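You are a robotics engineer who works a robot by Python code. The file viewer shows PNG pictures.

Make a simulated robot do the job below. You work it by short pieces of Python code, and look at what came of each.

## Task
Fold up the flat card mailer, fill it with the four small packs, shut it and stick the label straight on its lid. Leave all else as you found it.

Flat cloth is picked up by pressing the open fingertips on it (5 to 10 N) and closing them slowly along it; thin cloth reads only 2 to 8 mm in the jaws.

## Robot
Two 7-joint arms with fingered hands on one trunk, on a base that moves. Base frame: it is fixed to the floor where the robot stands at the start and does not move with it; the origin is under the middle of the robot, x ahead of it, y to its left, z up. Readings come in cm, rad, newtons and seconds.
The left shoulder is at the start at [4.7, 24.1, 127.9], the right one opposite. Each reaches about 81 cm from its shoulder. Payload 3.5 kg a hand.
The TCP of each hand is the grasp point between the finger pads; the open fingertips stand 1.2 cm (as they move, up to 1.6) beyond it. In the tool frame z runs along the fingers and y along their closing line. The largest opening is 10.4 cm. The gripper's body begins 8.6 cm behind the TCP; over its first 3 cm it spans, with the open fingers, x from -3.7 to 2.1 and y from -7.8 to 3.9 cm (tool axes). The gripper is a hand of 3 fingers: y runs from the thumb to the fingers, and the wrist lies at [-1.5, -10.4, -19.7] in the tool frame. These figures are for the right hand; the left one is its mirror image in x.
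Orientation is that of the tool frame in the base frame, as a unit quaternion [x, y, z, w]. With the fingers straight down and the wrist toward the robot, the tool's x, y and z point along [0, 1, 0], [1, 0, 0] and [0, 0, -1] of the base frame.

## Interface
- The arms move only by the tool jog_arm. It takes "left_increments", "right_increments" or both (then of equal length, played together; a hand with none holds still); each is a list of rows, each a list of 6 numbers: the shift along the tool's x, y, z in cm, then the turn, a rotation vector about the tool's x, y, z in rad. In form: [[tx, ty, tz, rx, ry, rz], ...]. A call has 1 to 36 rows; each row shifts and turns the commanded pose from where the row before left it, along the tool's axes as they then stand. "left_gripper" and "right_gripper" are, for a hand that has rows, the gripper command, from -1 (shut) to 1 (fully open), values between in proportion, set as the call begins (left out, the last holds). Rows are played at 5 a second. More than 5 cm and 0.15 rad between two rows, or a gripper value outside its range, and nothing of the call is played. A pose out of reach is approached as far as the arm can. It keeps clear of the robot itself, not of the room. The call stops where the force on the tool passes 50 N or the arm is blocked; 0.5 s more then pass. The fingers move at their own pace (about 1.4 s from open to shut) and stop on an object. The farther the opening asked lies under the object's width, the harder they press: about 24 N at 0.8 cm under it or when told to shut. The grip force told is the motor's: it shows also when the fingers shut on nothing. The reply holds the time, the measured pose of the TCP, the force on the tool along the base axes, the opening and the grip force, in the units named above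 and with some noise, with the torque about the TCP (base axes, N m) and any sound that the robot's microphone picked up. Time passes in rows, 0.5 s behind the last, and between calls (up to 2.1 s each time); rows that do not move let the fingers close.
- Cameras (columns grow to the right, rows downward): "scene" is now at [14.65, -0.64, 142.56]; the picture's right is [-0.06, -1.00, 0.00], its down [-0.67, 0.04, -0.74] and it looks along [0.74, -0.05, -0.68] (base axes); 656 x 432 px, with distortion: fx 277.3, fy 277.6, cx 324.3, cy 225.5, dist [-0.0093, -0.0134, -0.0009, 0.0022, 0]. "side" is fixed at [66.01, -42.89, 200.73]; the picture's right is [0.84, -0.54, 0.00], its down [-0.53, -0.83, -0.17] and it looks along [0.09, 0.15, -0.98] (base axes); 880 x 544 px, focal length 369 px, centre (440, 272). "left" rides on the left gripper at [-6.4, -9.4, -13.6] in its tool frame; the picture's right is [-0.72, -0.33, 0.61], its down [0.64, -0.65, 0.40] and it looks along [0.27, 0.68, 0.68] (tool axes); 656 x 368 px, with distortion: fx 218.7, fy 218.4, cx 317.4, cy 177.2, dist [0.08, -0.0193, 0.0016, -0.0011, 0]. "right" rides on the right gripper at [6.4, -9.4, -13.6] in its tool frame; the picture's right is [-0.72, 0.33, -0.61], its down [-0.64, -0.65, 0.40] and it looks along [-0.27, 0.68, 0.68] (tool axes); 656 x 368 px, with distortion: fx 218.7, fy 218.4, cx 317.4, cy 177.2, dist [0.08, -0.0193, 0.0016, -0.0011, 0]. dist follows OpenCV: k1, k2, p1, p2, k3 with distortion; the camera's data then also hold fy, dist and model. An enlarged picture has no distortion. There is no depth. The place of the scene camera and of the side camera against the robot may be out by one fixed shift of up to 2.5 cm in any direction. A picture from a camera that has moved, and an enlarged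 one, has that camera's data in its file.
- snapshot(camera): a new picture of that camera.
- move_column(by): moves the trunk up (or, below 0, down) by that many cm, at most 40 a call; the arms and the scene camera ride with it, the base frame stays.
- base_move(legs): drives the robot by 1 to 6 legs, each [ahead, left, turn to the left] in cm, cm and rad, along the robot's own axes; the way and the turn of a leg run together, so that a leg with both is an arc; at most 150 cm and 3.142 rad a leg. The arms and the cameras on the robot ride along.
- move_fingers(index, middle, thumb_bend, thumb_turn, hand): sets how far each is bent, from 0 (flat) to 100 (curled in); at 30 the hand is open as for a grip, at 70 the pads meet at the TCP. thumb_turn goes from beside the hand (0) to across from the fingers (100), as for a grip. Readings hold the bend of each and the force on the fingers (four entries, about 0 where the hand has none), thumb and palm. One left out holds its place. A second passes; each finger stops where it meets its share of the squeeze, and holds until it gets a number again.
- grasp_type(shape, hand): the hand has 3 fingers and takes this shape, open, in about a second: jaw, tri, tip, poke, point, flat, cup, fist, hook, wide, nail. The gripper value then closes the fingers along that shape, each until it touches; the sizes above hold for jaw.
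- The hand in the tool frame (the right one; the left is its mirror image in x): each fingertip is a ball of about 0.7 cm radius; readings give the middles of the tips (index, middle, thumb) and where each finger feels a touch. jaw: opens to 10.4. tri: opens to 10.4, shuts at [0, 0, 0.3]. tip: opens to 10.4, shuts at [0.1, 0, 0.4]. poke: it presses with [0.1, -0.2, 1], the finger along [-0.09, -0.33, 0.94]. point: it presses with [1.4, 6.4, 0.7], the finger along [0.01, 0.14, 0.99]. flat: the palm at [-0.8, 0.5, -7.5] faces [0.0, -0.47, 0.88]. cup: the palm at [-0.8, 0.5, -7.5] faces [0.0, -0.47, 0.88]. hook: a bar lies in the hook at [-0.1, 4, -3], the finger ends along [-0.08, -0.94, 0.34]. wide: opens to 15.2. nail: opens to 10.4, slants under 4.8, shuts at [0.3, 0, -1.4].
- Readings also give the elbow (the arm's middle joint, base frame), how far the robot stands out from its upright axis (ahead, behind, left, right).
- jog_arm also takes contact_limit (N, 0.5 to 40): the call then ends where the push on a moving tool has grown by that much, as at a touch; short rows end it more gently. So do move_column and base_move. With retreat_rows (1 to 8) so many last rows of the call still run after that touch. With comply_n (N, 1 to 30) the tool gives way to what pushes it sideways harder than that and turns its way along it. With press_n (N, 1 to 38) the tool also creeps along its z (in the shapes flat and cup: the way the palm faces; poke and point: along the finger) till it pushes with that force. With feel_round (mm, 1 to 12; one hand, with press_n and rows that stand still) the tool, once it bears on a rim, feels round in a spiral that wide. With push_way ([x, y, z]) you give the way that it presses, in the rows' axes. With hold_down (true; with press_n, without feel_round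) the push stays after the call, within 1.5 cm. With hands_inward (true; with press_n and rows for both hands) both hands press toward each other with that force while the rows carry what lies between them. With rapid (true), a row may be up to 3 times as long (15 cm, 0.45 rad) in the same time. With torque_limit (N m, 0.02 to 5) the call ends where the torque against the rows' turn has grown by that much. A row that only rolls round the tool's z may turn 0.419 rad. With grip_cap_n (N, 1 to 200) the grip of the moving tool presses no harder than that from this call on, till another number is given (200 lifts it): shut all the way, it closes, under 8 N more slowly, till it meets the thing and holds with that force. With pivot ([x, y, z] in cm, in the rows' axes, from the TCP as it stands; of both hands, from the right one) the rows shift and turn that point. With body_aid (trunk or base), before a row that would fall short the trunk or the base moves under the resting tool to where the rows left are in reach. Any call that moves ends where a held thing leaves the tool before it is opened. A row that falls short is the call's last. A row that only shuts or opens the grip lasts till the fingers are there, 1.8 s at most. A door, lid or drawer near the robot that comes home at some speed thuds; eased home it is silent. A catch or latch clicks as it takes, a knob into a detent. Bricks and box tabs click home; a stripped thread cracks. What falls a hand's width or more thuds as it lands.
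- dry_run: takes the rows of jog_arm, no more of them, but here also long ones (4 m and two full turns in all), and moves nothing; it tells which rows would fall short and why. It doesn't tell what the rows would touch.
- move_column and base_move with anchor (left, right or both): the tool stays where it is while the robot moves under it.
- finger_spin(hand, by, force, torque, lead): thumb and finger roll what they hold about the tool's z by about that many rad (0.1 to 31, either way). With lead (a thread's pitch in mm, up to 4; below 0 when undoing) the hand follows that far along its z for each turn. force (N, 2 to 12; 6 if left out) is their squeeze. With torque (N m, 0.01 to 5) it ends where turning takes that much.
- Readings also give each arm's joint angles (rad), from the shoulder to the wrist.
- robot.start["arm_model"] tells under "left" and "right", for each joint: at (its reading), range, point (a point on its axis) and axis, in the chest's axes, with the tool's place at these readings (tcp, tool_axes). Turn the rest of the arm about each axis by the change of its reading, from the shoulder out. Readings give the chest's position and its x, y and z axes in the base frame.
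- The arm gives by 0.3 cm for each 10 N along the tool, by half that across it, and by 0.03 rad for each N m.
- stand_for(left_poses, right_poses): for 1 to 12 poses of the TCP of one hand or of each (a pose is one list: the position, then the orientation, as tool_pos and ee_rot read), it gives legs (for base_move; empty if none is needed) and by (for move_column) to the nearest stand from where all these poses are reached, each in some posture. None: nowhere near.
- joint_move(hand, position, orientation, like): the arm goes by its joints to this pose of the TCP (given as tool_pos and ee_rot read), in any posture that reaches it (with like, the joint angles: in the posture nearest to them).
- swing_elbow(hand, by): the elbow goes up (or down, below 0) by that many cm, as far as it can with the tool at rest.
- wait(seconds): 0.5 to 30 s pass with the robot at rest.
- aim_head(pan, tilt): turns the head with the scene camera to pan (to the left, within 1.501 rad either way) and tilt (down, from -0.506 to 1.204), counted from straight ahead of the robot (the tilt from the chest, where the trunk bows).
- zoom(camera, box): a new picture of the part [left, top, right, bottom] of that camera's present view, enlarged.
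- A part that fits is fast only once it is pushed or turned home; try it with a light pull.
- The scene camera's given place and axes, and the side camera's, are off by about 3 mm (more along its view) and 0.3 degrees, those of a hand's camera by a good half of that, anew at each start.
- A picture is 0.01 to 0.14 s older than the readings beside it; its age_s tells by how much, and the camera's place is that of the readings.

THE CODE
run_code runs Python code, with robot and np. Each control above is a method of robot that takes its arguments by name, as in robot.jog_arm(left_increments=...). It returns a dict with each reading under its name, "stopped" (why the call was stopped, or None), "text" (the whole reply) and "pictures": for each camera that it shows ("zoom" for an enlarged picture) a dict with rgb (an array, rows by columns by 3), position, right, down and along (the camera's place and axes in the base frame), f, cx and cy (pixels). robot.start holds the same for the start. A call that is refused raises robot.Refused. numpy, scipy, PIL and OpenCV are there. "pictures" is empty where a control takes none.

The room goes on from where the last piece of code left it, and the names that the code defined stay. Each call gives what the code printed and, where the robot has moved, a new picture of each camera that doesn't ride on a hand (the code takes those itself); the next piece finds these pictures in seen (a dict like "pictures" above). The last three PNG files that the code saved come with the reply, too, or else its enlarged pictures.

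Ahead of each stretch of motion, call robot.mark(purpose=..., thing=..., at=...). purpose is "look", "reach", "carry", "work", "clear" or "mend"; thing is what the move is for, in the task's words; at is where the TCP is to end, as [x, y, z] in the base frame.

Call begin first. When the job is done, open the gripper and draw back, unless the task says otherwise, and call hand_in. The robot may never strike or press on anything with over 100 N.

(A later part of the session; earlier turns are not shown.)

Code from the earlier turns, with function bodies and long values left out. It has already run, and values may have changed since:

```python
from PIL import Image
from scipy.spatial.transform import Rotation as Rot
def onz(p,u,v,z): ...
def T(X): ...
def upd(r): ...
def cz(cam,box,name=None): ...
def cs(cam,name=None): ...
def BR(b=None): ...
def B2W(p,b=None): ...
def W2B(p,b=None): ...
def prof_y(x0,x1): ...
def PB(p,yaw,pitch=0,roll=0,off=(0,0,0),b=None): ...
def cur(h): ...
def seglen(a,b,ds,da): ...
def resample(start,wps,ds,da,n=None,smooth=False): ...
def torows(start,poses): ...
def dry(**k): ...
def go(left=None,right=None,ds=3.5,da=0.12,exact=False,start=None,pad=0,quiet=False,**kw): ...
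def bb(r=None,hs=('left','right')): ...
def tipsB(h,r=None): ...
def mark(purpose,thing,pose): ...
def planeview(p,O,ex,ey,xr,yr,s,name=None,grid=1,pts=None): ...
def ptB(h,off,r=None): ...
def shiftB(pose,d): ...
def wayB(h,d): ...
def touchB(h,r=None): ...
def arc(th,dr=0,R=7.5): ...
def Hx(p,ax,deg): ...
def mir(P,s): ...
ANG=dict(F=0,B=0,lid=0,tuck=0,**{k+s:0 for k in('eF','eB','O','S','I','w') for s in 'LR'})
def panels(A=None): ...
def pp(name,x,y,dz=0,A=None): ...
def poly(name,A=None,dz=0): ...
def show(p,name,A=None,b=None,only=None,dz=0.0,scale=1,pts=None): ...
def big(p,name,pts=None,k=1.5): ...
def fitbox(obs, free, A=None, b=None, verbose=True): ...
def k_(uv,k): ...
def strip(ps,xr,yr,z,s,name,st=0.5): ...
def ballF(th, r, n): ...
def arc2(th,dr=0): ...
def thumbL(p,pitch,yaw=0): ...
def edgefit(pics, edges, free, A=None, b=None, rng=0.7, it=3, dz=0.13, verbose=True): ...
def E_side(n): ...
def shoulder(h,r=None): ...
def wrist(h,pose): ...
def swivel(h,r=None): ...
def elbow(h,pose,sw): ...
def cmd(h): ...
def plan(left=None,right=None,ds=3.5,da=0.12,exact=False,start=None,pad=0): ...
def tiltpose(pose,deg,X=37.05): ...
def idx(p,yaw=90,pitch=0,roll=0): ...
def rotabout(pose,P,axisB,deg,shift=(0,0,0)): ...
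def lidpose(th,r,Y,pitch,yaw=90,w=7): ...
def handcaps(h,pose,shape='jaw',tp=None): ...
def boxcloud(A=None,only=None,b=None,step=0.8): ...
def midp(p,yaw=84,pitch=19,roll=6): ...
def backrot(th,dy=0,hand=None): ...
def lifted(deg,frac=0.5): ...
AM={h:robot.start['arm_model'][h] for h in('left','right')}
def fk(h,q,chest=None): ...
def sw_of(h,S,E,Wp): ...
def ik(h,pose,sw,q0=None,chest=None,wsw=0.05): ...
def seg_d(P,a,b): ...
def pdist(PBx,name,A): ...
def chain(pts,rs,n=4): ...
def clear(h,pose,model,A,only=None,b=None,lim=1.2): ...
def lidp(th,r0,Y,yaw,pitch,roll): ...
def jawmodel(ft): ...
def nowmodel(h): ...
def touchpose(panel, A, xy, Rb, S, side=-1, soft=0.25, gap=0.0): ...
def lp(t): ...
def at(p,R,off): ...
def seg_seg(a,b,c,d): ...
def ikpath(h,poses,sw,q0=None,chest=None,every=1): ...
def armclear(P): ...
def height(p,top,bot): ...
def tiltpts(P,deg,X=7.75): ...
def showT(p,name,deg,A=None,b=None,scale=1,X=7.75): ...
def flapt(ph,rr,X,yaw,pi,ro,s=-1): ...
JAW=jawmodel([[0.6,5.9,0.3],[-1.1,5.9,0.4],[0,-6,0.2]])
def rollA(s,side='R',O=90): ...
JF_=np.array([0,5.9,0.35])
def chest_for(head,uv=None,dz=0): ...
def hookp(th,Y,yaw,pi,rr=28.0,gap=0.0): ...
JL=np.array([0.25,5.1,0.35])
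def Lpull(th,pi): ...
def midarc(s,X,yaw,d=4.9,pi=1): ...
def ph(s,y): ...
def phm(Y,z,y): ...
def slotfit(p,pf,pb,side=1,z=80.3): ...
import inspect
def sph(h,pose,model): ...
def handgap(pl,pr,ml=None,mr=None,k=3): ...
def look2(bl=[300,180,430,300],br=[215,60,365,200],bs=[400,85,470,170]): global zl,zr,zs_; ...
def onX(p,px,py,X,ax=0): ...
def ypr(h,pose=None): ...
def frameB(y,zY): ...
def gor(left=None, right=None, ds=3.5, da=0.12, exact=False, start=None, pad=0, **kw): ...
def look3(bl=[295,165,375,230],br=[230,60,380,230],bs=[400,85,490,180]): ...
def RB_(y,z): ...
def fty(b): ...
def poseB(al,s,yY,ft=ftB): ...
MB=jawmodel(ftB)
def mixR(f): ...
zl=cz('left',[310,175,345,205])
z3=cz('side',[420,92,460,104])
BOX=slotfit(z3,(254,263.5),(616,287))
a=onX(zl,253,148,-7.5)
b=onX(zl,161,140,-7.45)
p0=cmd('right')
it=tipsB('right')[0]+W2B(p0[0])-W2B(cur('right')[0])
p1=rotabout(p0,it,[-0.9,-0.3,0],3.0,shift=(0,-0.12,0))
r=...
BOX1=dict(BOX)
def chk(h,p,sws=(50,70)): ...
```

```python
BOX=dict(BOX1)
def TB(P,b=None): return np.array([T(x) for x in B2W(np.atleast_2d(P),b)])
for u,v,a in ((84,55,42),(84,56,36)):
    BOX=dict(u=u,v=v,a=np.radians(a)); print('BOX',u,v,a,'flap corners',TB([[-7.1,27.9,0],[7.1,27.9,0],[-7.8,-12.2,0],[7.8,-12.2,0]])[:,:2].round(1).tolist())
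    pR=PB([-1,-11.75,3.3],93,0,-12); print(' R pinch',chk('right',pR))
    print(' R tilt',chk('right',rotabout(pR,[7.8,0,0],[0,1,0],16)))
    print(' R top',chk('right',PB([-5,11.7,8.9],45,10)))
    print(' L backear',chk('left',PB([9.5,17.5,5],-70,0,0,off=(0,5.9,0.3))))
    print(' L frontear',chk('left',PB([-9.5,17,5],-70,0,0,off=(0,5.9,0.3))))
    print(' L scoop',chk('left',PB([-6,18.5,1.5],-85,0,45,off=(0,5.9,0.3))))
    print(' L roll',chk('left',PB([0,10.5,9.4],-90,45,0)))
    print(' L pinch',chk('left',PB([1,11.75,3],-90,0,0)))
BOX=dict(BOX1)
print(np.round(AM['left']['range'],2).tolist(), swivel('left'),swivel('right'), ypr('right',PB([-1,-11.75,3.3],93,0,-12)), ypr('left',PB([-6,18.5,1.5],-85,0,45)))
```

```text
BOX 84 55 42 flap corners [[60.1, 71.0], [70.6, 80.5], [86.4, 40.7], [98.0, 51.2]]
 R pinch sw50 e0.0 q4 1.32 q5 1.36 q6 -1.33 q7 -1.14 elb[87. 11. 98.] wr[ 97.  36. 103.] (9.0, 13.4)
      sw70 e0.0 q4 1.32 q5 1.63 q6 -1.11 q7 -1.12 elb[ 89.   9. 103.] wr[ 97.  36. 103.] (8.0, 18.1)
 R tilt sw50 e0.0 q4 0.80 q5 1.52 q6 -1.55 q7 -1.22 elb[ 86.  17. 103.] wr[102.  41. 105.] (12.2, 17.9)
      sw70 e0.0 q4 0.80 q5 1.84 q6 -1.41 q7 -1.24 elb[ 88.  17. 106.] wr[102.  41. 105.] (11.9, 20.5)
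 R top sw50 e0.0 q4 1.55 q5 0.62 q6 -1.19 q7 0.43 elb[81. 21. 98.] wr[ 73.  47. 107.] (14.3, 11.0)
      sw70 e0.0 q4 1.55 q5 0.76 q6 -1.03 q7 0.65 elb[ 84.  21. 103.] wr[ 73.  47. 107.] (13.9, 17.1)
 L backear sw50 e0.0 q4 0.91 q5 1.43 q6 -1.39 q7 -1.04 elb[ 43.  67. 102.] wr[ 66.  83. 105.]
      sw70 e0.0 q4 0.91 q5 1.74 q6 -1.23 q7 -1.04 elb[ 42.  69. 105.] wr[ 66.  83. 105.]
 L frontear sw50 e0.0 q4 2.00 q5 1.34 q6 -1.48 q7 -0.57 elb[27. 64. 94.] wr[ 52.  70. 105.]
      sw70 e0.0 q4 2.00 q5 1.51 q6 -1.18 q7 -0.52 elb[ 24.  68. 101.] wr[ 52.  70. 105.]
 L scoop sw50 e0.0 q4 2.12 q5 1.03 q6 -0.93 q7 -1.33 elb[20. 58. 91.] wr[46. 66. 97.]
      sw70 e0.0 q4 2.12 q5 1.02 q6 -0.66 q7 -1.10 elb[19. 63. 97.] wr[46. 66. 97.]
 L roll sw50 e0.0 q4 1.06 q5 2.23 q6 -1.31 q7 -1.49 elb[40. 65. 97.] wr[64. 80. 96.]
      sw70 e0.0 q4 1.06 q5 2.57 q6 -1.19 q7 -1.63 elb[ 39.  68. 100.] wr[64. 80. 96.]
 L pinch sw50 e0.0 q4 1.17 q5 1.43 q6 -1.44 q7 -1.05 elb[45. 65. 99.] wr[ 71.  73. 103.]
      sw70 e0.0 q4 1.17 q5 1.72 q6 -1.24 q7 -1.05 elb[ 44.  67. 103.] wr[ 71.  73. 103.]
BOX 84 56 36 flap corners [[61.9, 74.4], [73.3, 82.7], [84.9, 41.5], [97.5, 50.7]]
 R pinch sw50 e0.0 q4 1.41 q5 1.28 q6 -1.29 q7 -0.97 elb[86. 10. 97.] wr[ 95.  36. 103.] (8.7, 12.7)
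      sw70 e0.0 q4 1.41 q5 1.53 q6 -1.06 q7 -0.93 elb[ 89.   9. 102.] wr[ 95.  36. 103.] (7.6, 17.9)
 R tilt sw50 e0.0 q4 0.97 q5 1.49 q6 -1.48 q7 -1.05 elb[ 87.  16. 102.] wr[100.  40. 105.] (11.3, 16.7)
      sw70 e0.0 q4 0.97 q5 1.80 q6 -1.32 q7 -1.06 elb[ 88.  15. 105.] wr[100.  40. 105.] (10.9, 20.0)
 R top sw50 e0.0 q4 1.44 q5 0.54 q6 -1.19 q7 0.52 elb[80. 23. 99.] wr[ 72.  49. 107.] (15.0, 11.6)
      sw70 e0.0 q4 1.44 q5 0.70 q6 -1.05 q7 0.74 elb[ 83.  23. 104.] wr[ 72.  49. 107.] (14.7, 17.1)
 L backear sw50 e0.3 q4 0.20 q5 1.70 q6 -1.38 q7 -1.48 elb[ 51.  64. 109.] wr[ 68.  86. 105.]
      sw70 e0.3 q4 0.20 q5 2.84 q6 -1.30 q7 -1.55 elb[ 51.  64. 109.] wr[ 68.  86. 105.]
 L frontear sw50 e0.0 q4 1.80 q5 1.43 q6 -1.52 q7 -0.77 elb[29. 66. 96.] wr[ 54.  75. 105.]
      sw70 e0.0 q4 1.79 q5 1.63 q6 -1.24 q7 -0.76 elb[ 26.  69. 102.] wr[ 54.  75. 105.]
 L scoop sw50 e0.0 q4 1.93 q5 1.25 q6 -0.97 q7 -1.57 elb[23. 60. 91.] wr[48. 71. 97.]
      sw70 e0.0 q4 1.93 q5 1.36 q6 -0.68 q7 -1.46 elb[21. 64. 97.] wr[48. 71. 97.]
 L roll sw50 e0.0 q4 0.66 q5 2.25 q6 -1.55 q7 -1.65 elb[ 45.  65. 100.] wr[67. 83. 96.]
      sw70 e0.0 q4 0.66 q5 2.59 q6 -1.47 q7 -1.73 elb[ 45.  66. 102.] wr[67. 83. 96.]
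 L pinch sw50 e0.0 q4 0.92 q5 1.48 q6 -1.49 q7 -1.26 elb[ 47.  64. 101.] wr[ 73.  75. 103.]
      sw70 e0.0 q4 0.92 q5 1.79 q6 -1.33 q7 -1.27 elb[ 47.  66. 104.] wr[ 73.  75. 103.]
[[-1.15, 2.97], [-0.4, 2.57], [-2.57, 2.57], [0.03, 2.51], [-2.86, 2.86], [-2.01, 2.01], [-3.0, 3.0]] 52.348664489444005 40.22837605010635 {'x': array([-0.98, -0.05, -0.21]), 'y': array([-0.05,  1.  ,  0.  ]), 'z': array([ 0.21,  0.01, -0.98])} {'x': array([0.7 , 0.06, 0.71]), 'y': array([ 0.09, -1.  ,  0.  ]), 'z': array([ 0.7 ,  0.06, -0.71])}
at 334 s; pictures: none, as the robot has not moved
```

```python
BOX2=dict(u=84.0,v=56.0,a=np.radians(42)); A=dict(ANG)
pl0=cur('left'); pLw=PB([-10.2,17,10.8],-70,0,0,off=(0,5.9,0.3),b=BOX2)
l1=shiftB(pl0,[0,0.3,1.5]); l2=shiftB(pl0,[-0.5,0.5,5.8])
wl=[l1,l2,pLw]
pc=cur('right'); pPre=PB([-2.3,-11.75,9.8],93,0,-12); pPin=PB([-1,-11.75,3.3],93,0,-12)
dR=(pc[1].inv()*pPre[1]).as_rotvec()
def mixR(f): return pc[1]*Rot.from_rotvec(f*dR)
def atI(p,R,o=(0.58,4.08,0.36)): return (B2W(p)-R.apply(o),R)
r1=shiftB(pc,[0.5,-0.6,1.3]); r2=atI([0.5,-14.5,9.6],mixR(0.08)); r3=atI([-0.8,-13.5,10.0],mixR(0.45)); r4=atI([-2.2,-10.5,10.2],mixR(0.75))
wr=[r1,r2,r3,r4,pPre]
PR=resample(pc,wr,1.5,0.12); 
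for q in PR: print(W2B(q[0]),clear('right',q,MB,A,only=['wR','lid','B','SR','OR','IR'],lim=0.9),'cam z',round(W2B(q[0]+q[1].apply([6.4,-9.8,-14.2]))[2],1))
ikpath('right',resample(pc,wr+[pPin],5,0.35),45)
for q in resample(pl0,wl,2,0.15): print(W2B(q[0]),clear('left',q,JAW,A,only=['F','SR','IR','OR'],lim=0.6),handgap(q,pc,JAW,MB,1),T(q[0]+q[1].apply([1.5,-10.4,-19.7])))
print(handgap(pLw,pPre,JAW,MB))
ikpath('left',resample(pl0,wl,5,0.35),55)
```

```text
[  5.27 -11.71   7.8 ] index0/SR:-0.00o index0/OR:0.02i index0/IR:0.11i middle8/wR:0.76i thumb0/B:0.56o thumb0/OR:0.66i thumb0/IR:0.83o cam z 5.1
[  4.95 -13.08   8.24] index0/SR:0.79o index0/OR:0.79o thumb0/B:0.69o thumb0/SR:0.87i thumb0/OR:0.35o cam z 5.9
[  4.62 -14.47   8.67]  cam z 6.7
[  4.23 -14.97   8.82]  cam z 7.7
[  3.82 -15.19   8.89]  cam z 8.7
[  3.41 -15.41   8.96]  cam z 9.9
[  3.   -15.62   9.03]  cam z 11.1
[  2.59 -15.84   9.09]  cam z 12.3
[  2.03 -15.65   9.23]  cam z 13.7
[  1.39 -15.22   9.42]  cam z 15.1
[  0.75 -14.79   9.6 ]  cam z 16.5
[  0.1  -14.36   9.79]  cam z 17.9
[ -0.52 -13.81   9.87]  cam z 19.2
[ -1.11 -13.12   9.85]  cam z 20.3
[ -1.71 -12.44   9.82]  cam z 21.4
[ -2.3  -11.75   9.8 ]  cam z 22.4
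0 q [ 1.07  0.21 -0.85  1.11  2.05 -0.99 -2.3 ] err 0.0 sw 45 elbT [83. 15. 95.] wrT [94. 41. 96.] board/disp (11.5, 9.4)
1 q [ 0.99  0.28 -0.87  1.45  1.6  -0.75 -1.62] err 0.0 sw 45 elbT [83. 12. 94.] wrT [88. 39. 98.] board/disp (10.5, 8.1)
2 q [ 1.    0.27 -0.91  1.64  1.02 -0.78 -0.83] err 0.0 sw 45 elbT [83. 12. 94.] wrT [ 83.  39. 102.] board/disp (10.8, 7.9)
3 q [ 1.09  0.14 -0.98  1.64  0.67 -1.02 -0.27] err 0.0 sw 45 elbT [82. 17. 95.] wrT [ 78.  43. 105.] board/disp (12.7, 8.9)
4 q [ 1.2  -0.05 -1.02  1.47  0.54 -1.27  0.05] err 0.0 sw 45 elbT [80. 22. 98.] wrT [ 74.  48. 108.] board/disp (14.9, 11.1)
5 q [ 1.24 -0.17 -1.04  1.27  0.51 -1.33  0.18] err 0.0 sw 45 elbT [ 78.  25. 100.] wrT [ 73.  52. 108.] board/disp (16.0, 12.9)
6 q [ 1.18 -0.15 -1.07  1.2   0.48 -1.22  0.16] err 0.0 sw 45 elbT [77. 24. 98.] wrT [ 74.  52. 103.] board/disp (15.8, 10.9)
[ -7.09 -11.31   6.36]  Lmiddle0/Rmiddle1:1.27 [53.83 75.74 93.02]
[ -7.31 -11.22   8.24]  Lmiddle0/Rmiddle2:1.80 [53.62 75.84 94.9 ]
[ -7.53 -11.14  10.12]  Lindex0/Rmiddle4:2.82 [53.41 75.94 96.79]
[ -9.18 -11.01  10.41]  Lindex0/Rmiddle4:3.57 [52.73 75.89 99.57]
[-10.98 -10.88  10.55]  Lmiddle0/Rmiddle4:4.58 [ 52.19  75.49 102.3 ]
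[-12.77 -10.75  10.69]  Lmiddle0/Rmiddle4:5.84 [ 51.81  74.75 104.84]
[-14.56 -10.62  10.83]  Lmiddle0/Rmiddle4:7.33 [ 51.57  73.71 107.12]
[-16.35 -10.49  10.96]  Lmiddle1/Rmiddle4:8.91 [ 51.43  72.37 109.13]
[-18.14 -10.36  11.1 ]  Lmiddle3/Rmiddle4:10.31 [ 51.36  70.79 110.8 ]
Lmiddle4/Rbody0:4.79 Lmiddle4/Rbody1:5.03 Lmiddle5/Rbody0:5.17
0 q [ 0.6   0.79 -0.4   1.6   2.09 -0.93 -0.83] err 0.0 sw 55 elbT [28. 64. 94.] wrT [54. 76. 96.] board/disp (62.6, 45.2)
1 q [ 0.62  0.86 -0.33  1.74  1.89 -1.05 -0.65] err 0.0 sw 55 elbT [27. 65. 96.] wrT [ 52.  76. 101.] board/disp (62.6, 45.2)
2 q [ 0.66  0.92 -0.29  1.88  1.67 -1.26 -0.53] err 0.0 sw 55 elbT [26. 66. 97.] wrT [ 52.  74. 107.] board/disp (62.6, 45.2)
3 q [ 0.72  0.95 -0.29  2.03  1.5  -1.49 -0.47] err 0.0 sw 55 elbT [26. 67. 99.] wrT [ 51.  71. 111.] board/disp (62.6, 45.2)
at 334 s; pictures: none, as the robot has not moved
```

```python
cl=cmd('left'); cr=cmd('right')
PRr=[cr]*3+resample(cr,wr,2.0,0.125)
PLl=resample(cl,[l1,l2],1.6,0.12)
PLl+=resample(l2,[pLw],2.0,0.12,len(PRr)-len(PLl))
print(len(PRr),len(PLl))
mark('clear','mailer right wall',pPre)
r=gor(left=PLl,right=PRr,exact=True,left_gripper=1.0,start=dict(left=cl,right=cr))
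print(ypr('right'),ypr('right',pPre),tipsB('right'))
zs_=cz('side',[400,60,500,180]); Image.fromarray(np.asarray(zs_['rgb']).astype(np.uint8)).point(lambda v:255*(v/255)**0.7).save('c.png')
pr=cs('right'); Image.fromarray(np.asarray(pr['rgb']).astype(np.uint8)).point(lambda v:255*(v/255)**0.6).resize((1312,736),Image.BICUBIC).save('b.png')
```

```text
19 19
  (alarm: stopped in row 7 (right hand): the held thing left )
t 340.1 stopped: None
  >> left joints allow a turn about the tool's z of: [2.967, -2.094]
  >> right joints allow a turn about the tool's z of: [1.047, -1.047]
  L B [-18.26 -10.36  11.09] F [-0.72 -0.54  0.2 ] w 9.56 g 0.0 ff [0.1, 0.0, 0.1, 0.0, 0.0, 0.0] elbT [ 24.38  68.84 103.59]
  R B [ -2.45 -11.65   9.82] F [-0.08  0.44  0.7 ] w 6.6 g 0.0 ff [0.1, 0.1, 0.0, 0.1, 0.0, 0.0] elbT [ 79.96  25.64 103.83]
{'x': array([-0.98, -0.06, -0.21]), 'y': array([-0.06,  1.  , -0.  ]), 'z': array([ 0.21,  0.01, -0.98])} {'x': array([-0.98, -0.05, -0.21]), 'y': array([-0.05,  1.  ,  0.  ]), 'z': array([ 0.21,  0.01, -0.98])} [[ -3.21  -7.53   9.35]
 [ -1.47  -7.46   9.63]
 [ -2.14 -15.77   9.54]]
at 341 s; pictures: scene, side, c.png, b.png
```

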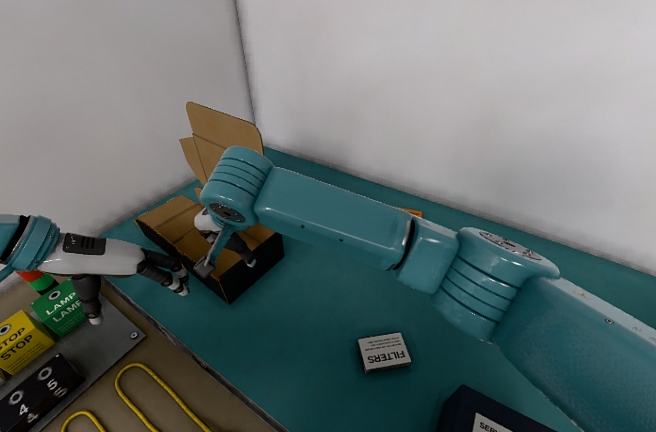

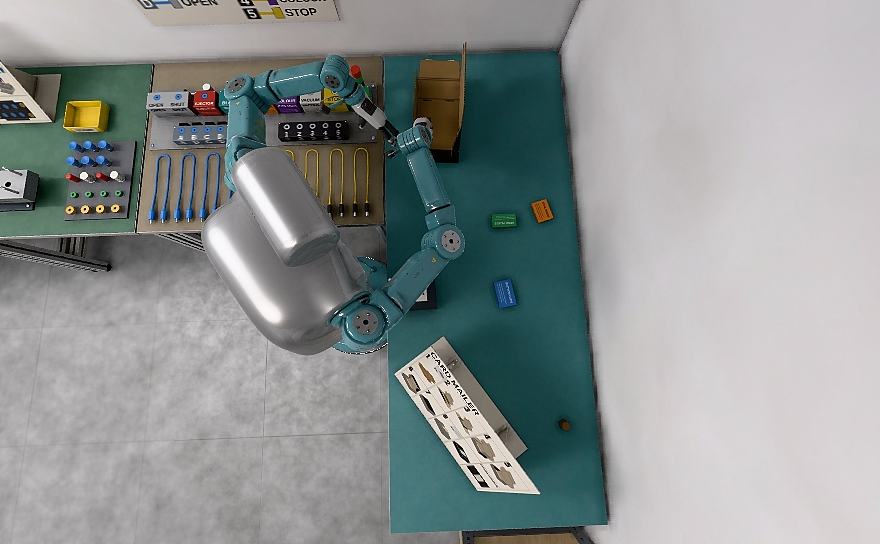

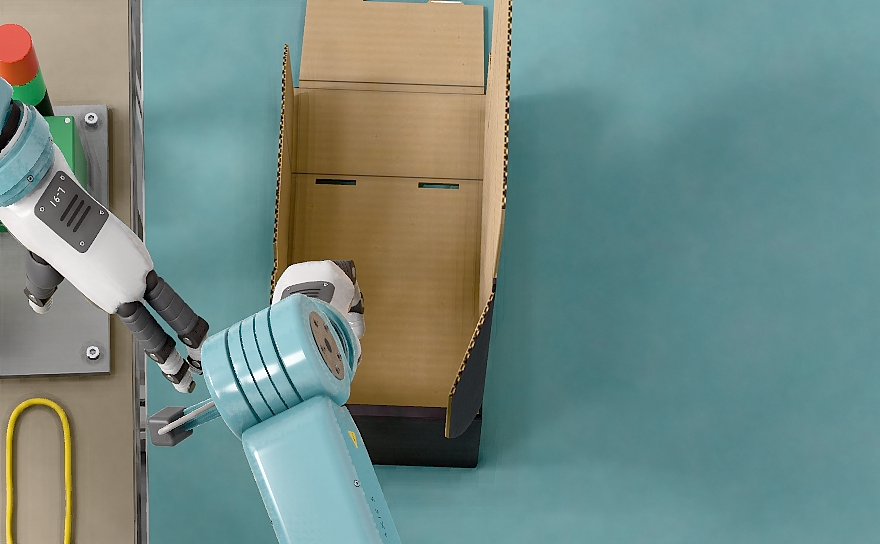

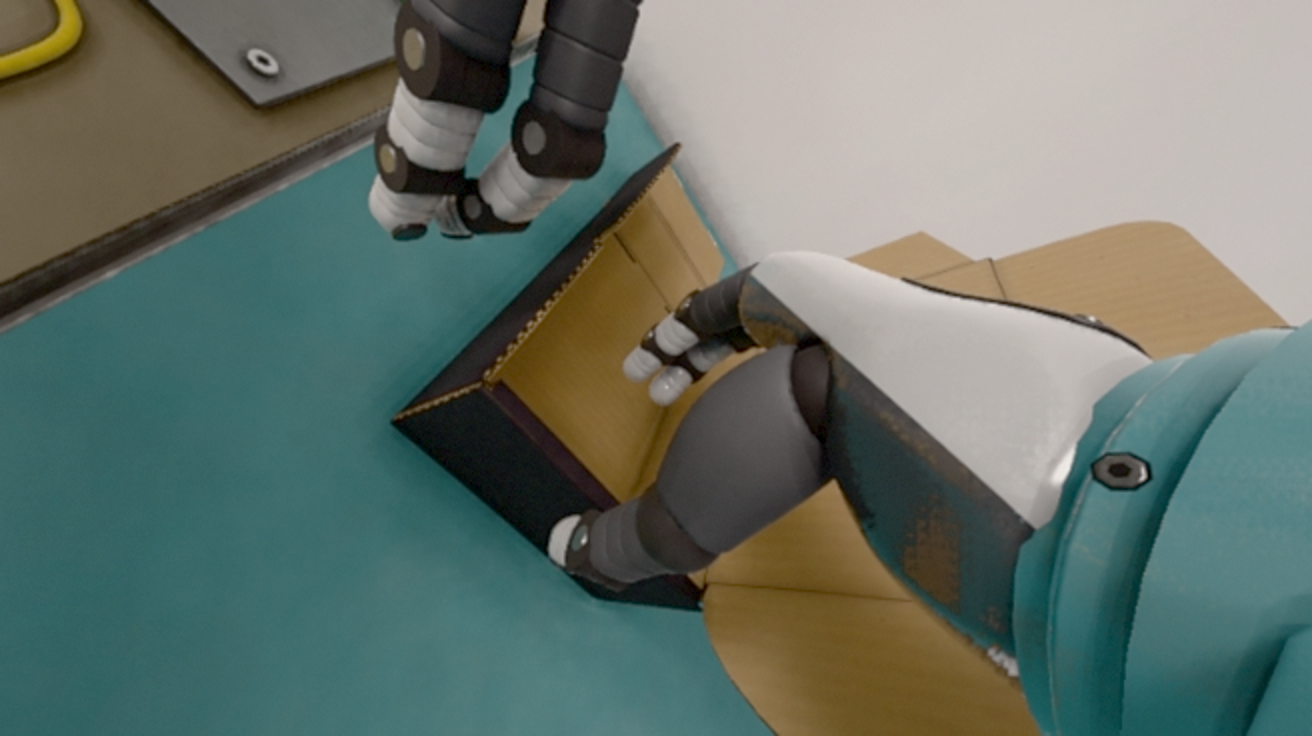

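```python
BOX=slotfit(zs_,(335.5,182),(438.5,185.5))
show(zs_,'a.png',ANG,only=['base','F','B','OR','SR','OL','IL','eFL'])
pPin=PB([-1,-11.75,3.3],93,0,-12); pMid=PB([-1.9,-11.75,7.4],93,0,-12)
hw=0.7+2.6*0.65; M_=jawmodel([[0.58,hw,0.4],[-1.12,hw,0.43],[0,-hw,0.3]]); print(clear('right',pPin,M_,ANG,only=['SR','IR','OR','wR','F']))
mark('reach','mailer right wall',pPin)
r=gor(right=[pMid,pPin],ds=1.8,right_gripper=-0.35)
r=upd(robot.jog_arm(right_increments=[[0]*6],right_gripper=-1,grip_cap_n=26)); bb(r,hs=('right',)); print(tipsB('right'),touchB('right'))
zs_=cz('side',[400,60,500,180]); show(zs_,'c.png',ANG,only=['base','F','B','OR','SR','OL','IL','eFL'])
```

```text
len 8.11 u,v,a [78.58 72.64] -2.24
index0/IR:1.16o thumb0/OR:1.13o
t 341.9 stopped: None
  >> right joints allow a turn about the tool's z of: [1.222, -0.873]
  L B [-18.55  -8.8   11.09] F [-0.3  -0.09  0.6 ] w 9.56 g 0.0 ff [0.0, 0.0, 0.1, 0.0, 0.0, 0.0] elbT [ 24.34  68.66 103.52]
  R B [ -1.03 -11.71   3.17] F [-0.12 -0.7   0.5 ] w 3.13 g 0.0 ff [0.1, 0.0, 0.1, 0.1, 0.1, 0.0] elbT [ 81.49  23.45 102.11]
t 343.4 stopped: None
  >> right joints allow a turn about the tool's z of: [1.222, -0.873]
  R B [ -1.03 -11.71   3.19] F [ 0.14 -0.02  0.4 ] w 0.45 g 23.5 ff [1.9, 1.8, 0.0, 0.0, 3.7, 0.0] elbT [ 81.49  23.45 102.11]
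[[ -1.56 -10.85   2.61]
 [  0.11 -10.73   3.01]
 [ -0.91 -12.97   2.89]] [array([ -1.49, -11.3 ,   2.73]), array([  0.21, -11.39,   3.01]), array([ -0.98, -12.36,   2.9 ])]
at 343 s; pictures: scene, side, a.png, c.png
```

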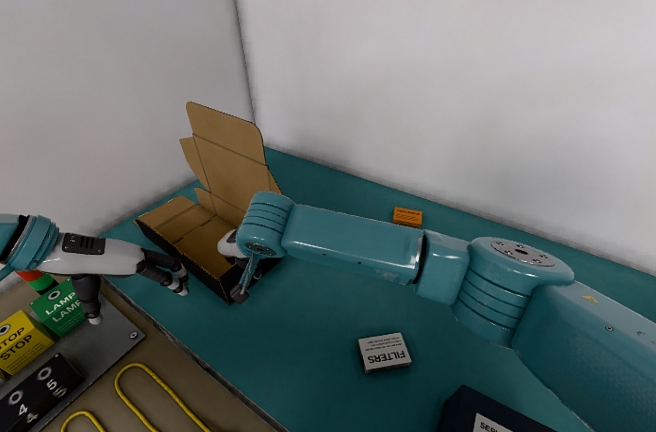

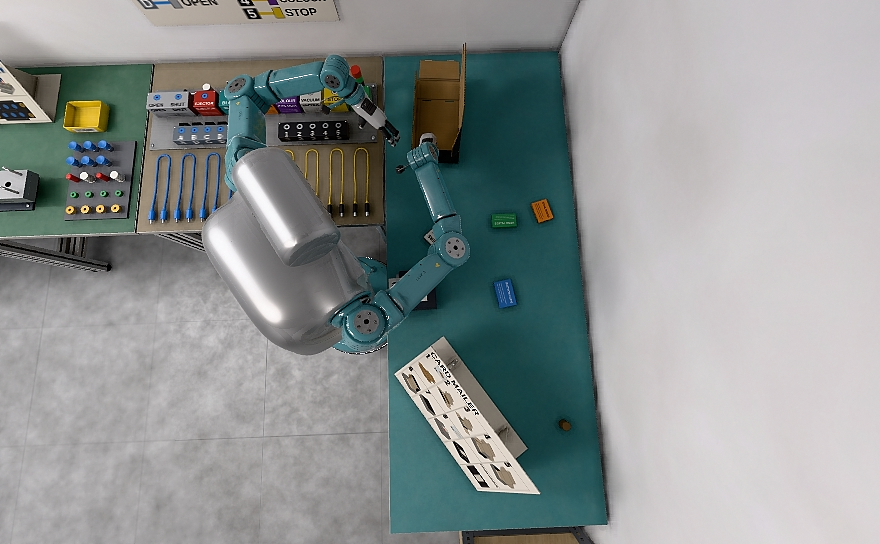

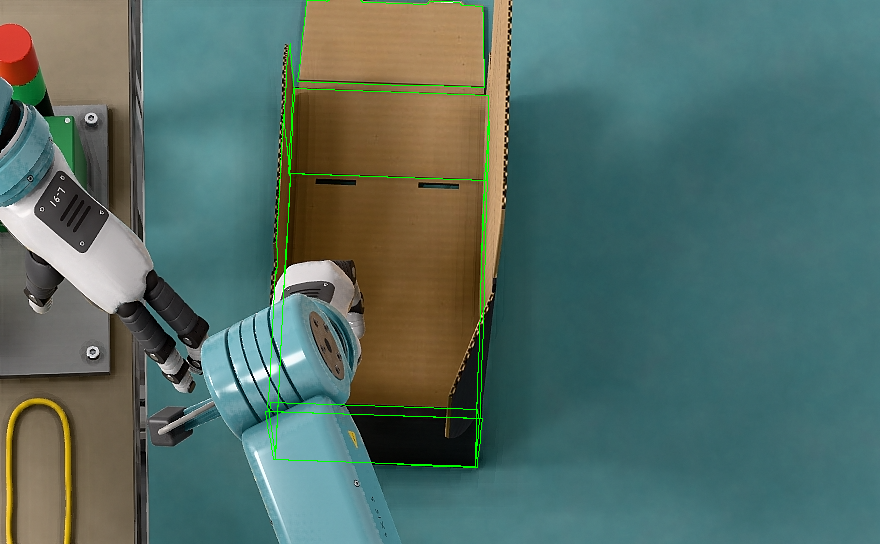

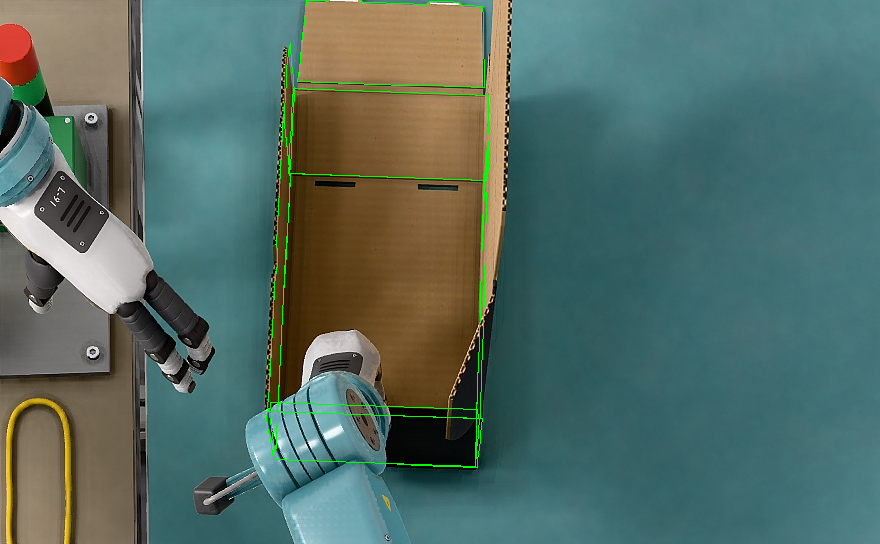

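```python
s=robot.snapshot(camera='right'); print(s['text'][:1500]); print(list(s.keys()))
```

```text
taken
['stopped', 'text', 'taken', 'pictures']
at 345 s; pictures: none, as the robot has not moved
```

```python
BOX=slotfit(zs_,(335,184),(438,187.5)); BOX1=dict(BOX)
pc=cmd('right'); rel=(W2B(pc[0]),BR().inv()*pc[1])
def boxmix(f):
    g=f**1.5; return dict(u=BOX1['u']+(BOX2['u']-BOX1['u'])*min(1,f*1.3),v=BOX1['v']+(BOX2['v']-BOX1['v'])*f,a=BOX1['a']+(BOX2['a']-BOX1['a'])*g)
def held(b,dz=0): return (B2W(rel[0]+[0,0,dz],b),BR(b)*rel[1])
fs=np.linspace(0,1,15)[1:]; ss=fs*fs*(3-2*fs)*0.5+fs*0.5
PP=[held(boxmix(f)) for f in ss]
for f in ss[1::3]: print(TB([[-7.1,27.9,0],[-7.65,19,0],[-7.8,-12.2,0],[7.8,-12.2,0]],boxmix(f))[:,:2].round(1).tolist())
ikpath('right',PP[::3]+[PP[-1]],swivel('right'))
t=dry(right=PP,exact=True)
```

```text
len 8.11 u,v,a [78.54 72.47] -2.24
[[72.6, 98.8], [71.9, 90.0], [71.3, 58.8], [86.9, 58.5]]
[[70.9, 94.1], [71.3, 85.2], [74.3, 54.2], [89.9, 55.8]]
[[67.5, 87.2], [69.6, 78.5], [79.0, 48.8], [93.9, 53.5]]
[[63.4, 78.8], [67.6, 71.0], [83.7, 44.3], [97.0, 52.4]]
[[60.1, 72.0], [65.6, 65.0], [86.4, 41.7], [98.0, 52.2]]
0 q [ 1.37  0.   -1.38  1.32  0.73 -1.1   0.35] err 0.0 sw 68 elbT [ 82.  23. 102.] wrT [ 75.  50. 103.] board/disp (14.7, 15.1)
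1 q [ 1.35  0.15 -1.35  1.46  0.79 -1.08  0.23] err 0.0 sw 68 elbT [ 85.  19. 101.] wrT [ 78.  46. 103.] board/disp (13.0, 15.3)
2 q [ 1.32  0.33 -1.28  1.53  1.   -1.02 -0.12] err 0.0 sw 68 elbT [ 87.  14. 101.] wrT [ 84.  42. 103.] board/disp (10.6, 16.2)
3 q [ 1.3   0.44 -1.2   1.45  1.32 -1.01 -0.63] err 0.0 sw 68 elbT [ 89.  11. 101.] wrT [ 91.  39. 103.] board/disp (8.9, 16.9)
4 q [ 1.32  0.47 -1.17  1.33  1.55 -1.1  -1.03] err 0.0 sw 68 elbT [ 89.  10. 102.] wrT [ 95.  37. 103.] board/disp (8.5, 17.5)
5 q [ 1.32  0.47 -1.17  1.3   1.6  -1.13 -1.12] err 0.0 sw 68 elbT [ 89.  10. 102.] wrT [ 96.  37. 103.] board/disp (8.6, 17.6)
14 rows: every row is in reach
right fingertips at the last pose, as now bent (base frame): [[100.9, -9.6, 82.7], [102.7, -9.0, 83.0], [102.0, -11.2, 82.9]]
at 348 s; pictures: scene, side
```

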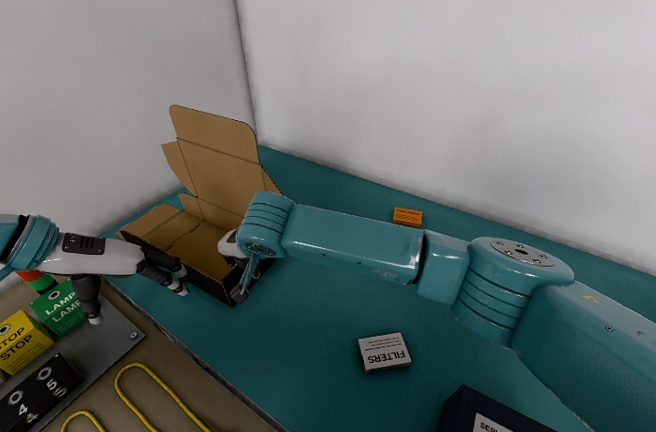

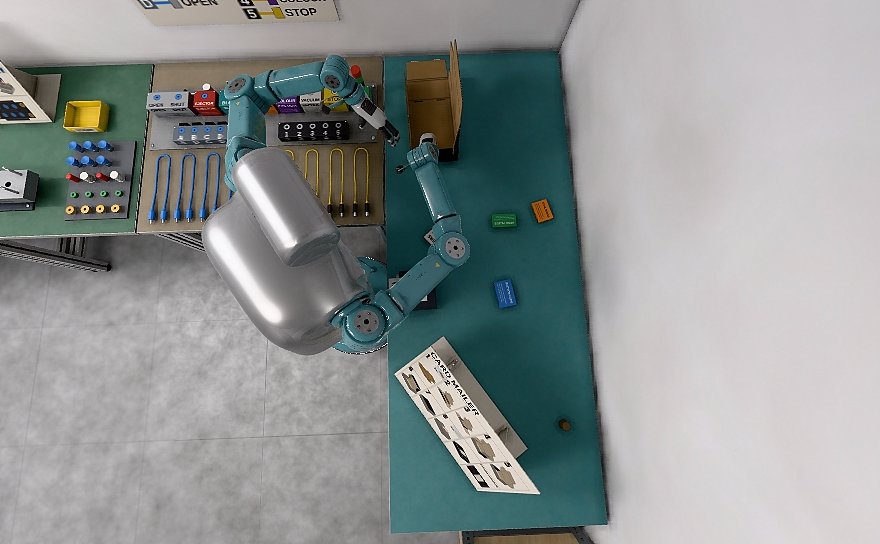

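```python
zs_=cz('side',[395,60,495,180]); Image.fromarray(np.asarray(zs_['rgb']).astype(np.uint8)).save('c.png')
def findslots(p,guess,side=1,rad=60):
    # dark/teal slots inside the kraft floor near the guessed places
    import cv2
    im=np.asarray(p['rgb']).astype(float); m=((im[...,0]<im[...,1]*1.05)|(im.sum(2)<110)).astype(np.uint8)
    n,lab,st,ce=cv2.connectedComponentsWithStats(m); out=[]
    for g in guess:
        c=[(np.linalg.norm(ce[i]-g),i) for i in range(1,n) if 60<st[i,4]<5000 and np.linalg.norm(ce[i]-g)<rad]
        out.append(ce[min(c)[1]])
    print(np.round(out,1).tolist()); return slotfit(p,out[0],out[1],side)
BOX=findslots(zs_,[(335,186),(438,178)])
```

```text
[[335.2, 185.1], [438.4, 181.6]]
len 8.12 u,v,a [77.64 72.68] 2.03
at 350 s; pictures: c.png
```

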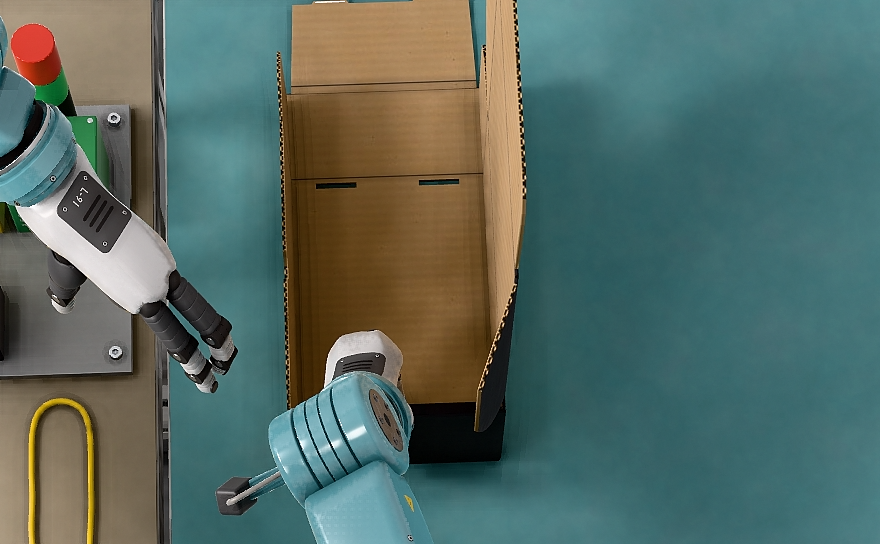

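```python
BOX1=dict(BOX)
pc=cur('right'); rel=(W2B(pc[0]),BR().inv()*pc[1]); print(rel[0])
PP=[held(boxmix(f)) for f in ss]
mark('carry','mailer',PP[-1])
r=gor(right=PP,exact=True,start=dict(right=pc))
BOX=dict(BOX2); print(tipsB('right'),tipsB('left'))
zs_=cz('side',[375,110,505,225]); show(zs_,'c.png',ANG,only=['base','F','B','OR','SR','OL','IL','eFL'])
```

```text
[ -0.96 -11.67   3.19]
t 352.9 stopped: None
  >> right joints allow a turn about the tool's z of: [3.142, -1.222]
  L B [-18.19  -7.46  11.08] F [-0.48 -0.75 -0.2 ] w 9.57 g 0.1 ff [0.0, 0.1, 0.0, 0.0, 0.0, 0.0] elbT [ 24.34  68.66 103.52]
  R B [ 12.35 -26.51   3.16] F [0.16 0.33 0.  ] w 0.22 g 24.1 ff [16.7, 7.0, 0.1, 0.0, 23.1, 0.1] elbT [ 89.72   9.58 103.25]
[[ -1.47 -10.8    2.69]
 [ -0.18 -10.88   2.93]
 [ -1.26 -12.58   2.77]] [[-10.81  16.92  10.96]
 [ -9.24  17.45  10.69]
 [-14.37  28.26  10.95]]
at 353 s; pictures: scene, side, c.png
```

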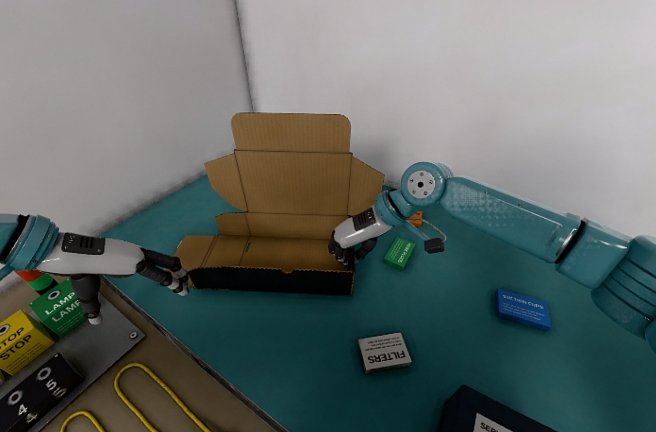

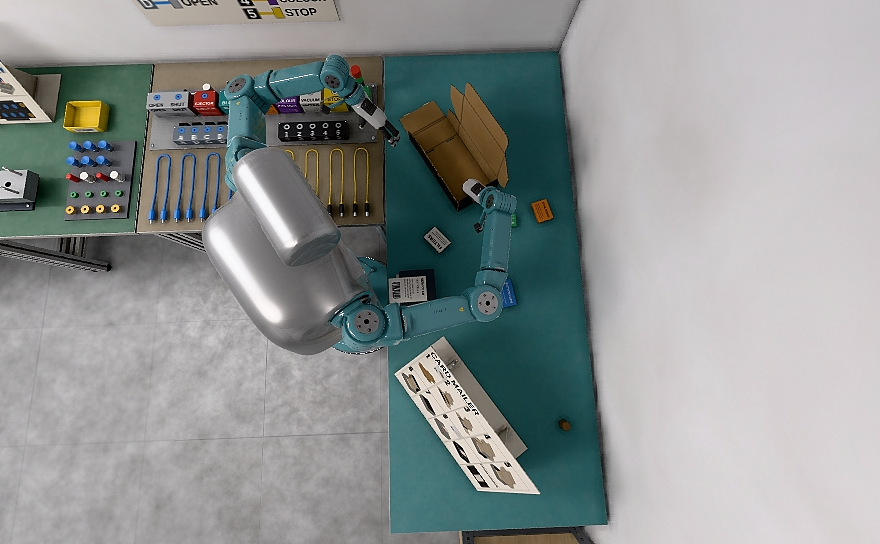

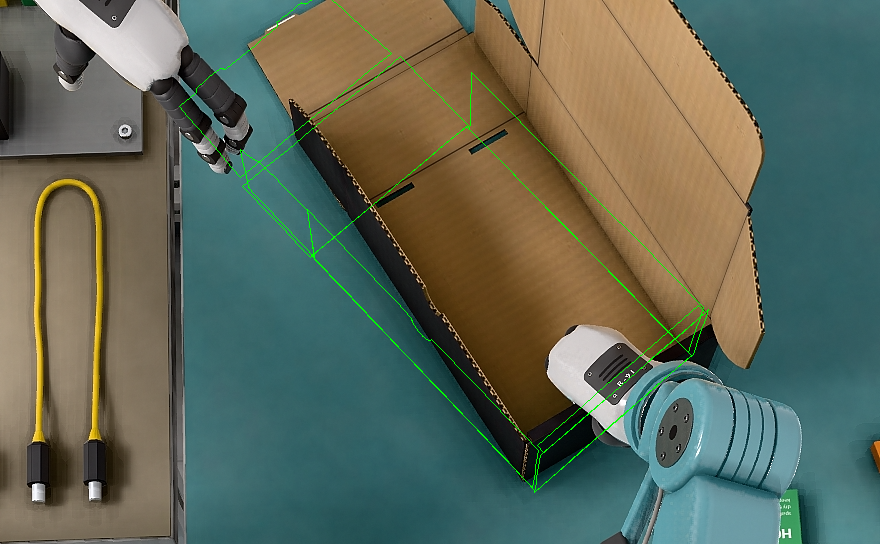

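```python
BOX=slotfit(zs_,(395.5,195.5),(489,142))
pc=cur('right'); d=43-np.degrees(BOX['a']); p1=rotabout(pc,W2B(pc[0]),[0,0,1],d,shift=(0,0,0)); print(d,W2B(pc[0]))
mark('carry','mailer',p1)
r=gor(right=[p1],da=0.06,start=dict(right=pc))
r=upd(robot.jog_arm(right_increments=[[0]*6]*3,press_n=13,hold_down=True,push_way=wayB('right',[0,0,-1]))); bb(r,hs=('right',))
zs_=cz('side',[375,80,505,215]); BOX=dict(BOX2); show(zs_,'c.png',ANG,only=['base','F','B','OR','SR','OL','IL','eFL'])
```

```text
len 8.1 u,v,a [85.78 56.94] 31.63
11.365417940227296 [ -1.03 -11.48   3.16]
t 354.1 stopped: None
  >> right joints allow a turn about the tool's z of: [2.793, -1.047]
  L B [-18.18  20.18  11.08] F [-0.21  0.3  -0.2 ] w 9.57 g 0.0 ff [0.0, 0.0, 0.1, 0.0, 0.1, 0.1] elbT [ 24.34  68.66 103.52]
  R B [ -0.82 -11.57   3.17] F [ 1.4   0.03 -0.3 ] w 0.22 g 24.1 ff [19.4, 4.5, 0.1, 0.1, 23.8, 0.0] elbT [ 89.34  11.25 103.01]
t 354.8 stopped: None
  >> right joints allow a turn about the tool's z of: [2.967, -0.873]
  R B [ -0.94 -11.76   3.08] F [-2.45 -2.65 13.  ] w 0.26 g 24.0 ff [20.4, 5.1, 0.0, 0.0, 28.5, 0.0] elbT [ 89.15  11.47 103.31]
at 355 s; pictures: scene, side, c.png
```

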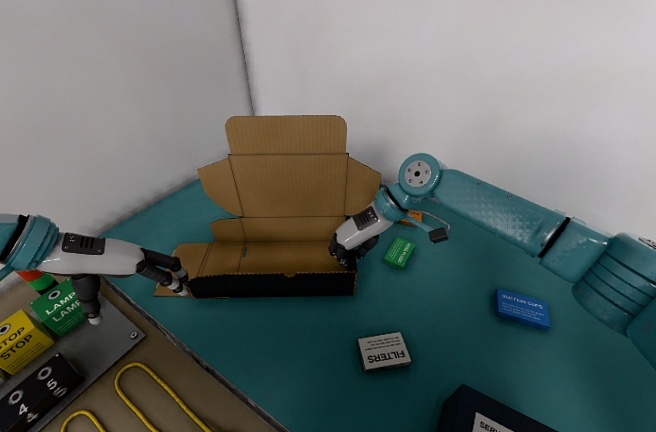

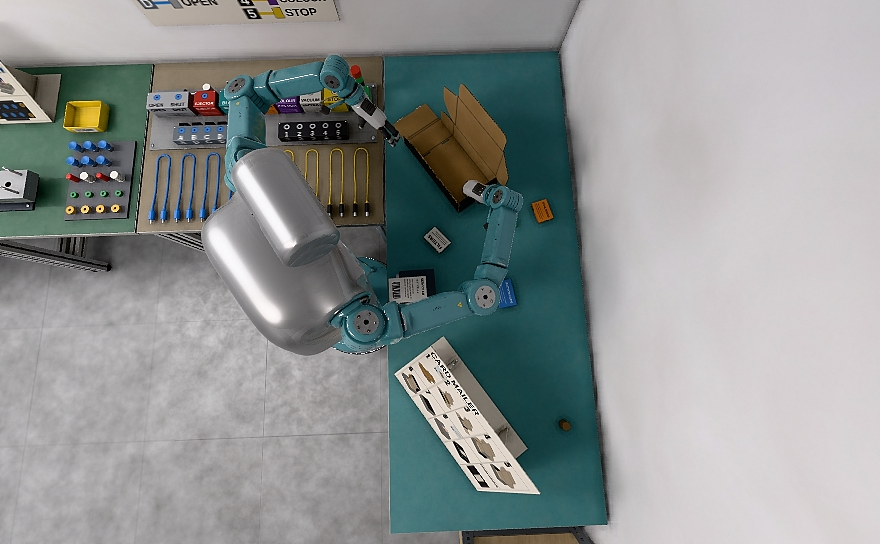

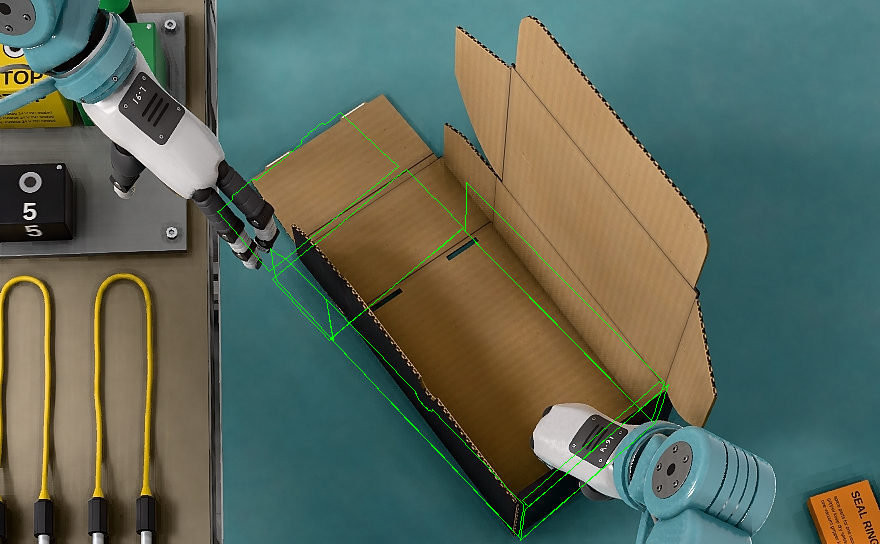

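```python
BOX=slotfit(zs_,(387.5,299),(462,249)); 
show(zs_,'c.png',ANG,only=['base','F','B','OR','SR','OL','IL','eFL','eBL','wL','lid'])
zc=cz('scene',[140,100,400,310]); show(zc,'b.png',ANG,only=['base','F','B','OR','SR','OL','IL','eFL','eBL','wL','lid','tuck','wR'],scale=1.5)
print(ypr('right'),tipsB('right'),tipsB('left'))
for yaw in (-70,-60,-50): print(' L backear',yaw,chk('left',PB([9.5,17.5,5],yaw,0,0,off=(0,5.9,0.3)),(60,)))
print(' L roll',chk('left',PB([-2.5,10.5,9.4],-88,45,0),(60,)))
print(' L roll',chk('left',PB([-2.5,10.5,9.4],-88,40,10),(60,)))
print(' L pinch',chk('left',PB([-2,11.75,3],-90,0,0),(60,)))
```

```text
len 7.94 u,v,a [85.   56.54] 35.86
{'x': array([-0.94, -0.26, -0.21]), 'y': array([-0.27,  0.96,  0.01]), 'z': array([ 0.2 ,  0.07, -0.98])} [[ -1.55 -11.04   2.58]
 [  0.02 -10.92   3.03]
 [ -0.85 -12.75   2.67]] [[-13.77  15.8   11.04]
 [-12.26  16.5   10.78]
 [-18.52  26.69  11.03]]
 L backear -70 sw60 e1.0 q4 0.20 q5 2.84 q6 -1.27 q7 -1.55 elb[ 51.  64. 109.] wr[ 69.  86. 105.]
 L backear -60 sw60 e0.0 q4 0.64 q5 1.60 q6 -1.27 q7 -1.09 elb[ 46.  67. 106.] wr[ 68.  84. 105.]
 L backear -50 sw60 e0.0 q4 0.95 q5 1.46 q6 -1.18 q7 -0.74 elb[ 43.  68. 103.] wr[ 67.  82. 105.]
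 L roll sw60 e0.0 q4 0.91 q5 2.41 q6 -1.39 q7 -1.61 elb[41. 66. 99.] wr[65. 81. 96.]
 L roll sw60 e0.0 q4 1.22 q5 2.28 q6 -1.14 q7 -1.55 elb[37. 67. 98.] wr[63. 79. 98.]
 L pinch sw60 e0.0 q4 1.09 q5 1.62 q6 -1.41 q7 -1.18 elb[ 45.  66. 101.] wr[ 72.  74. 103.]
at 357 s; pictures: c.png, b.png
```

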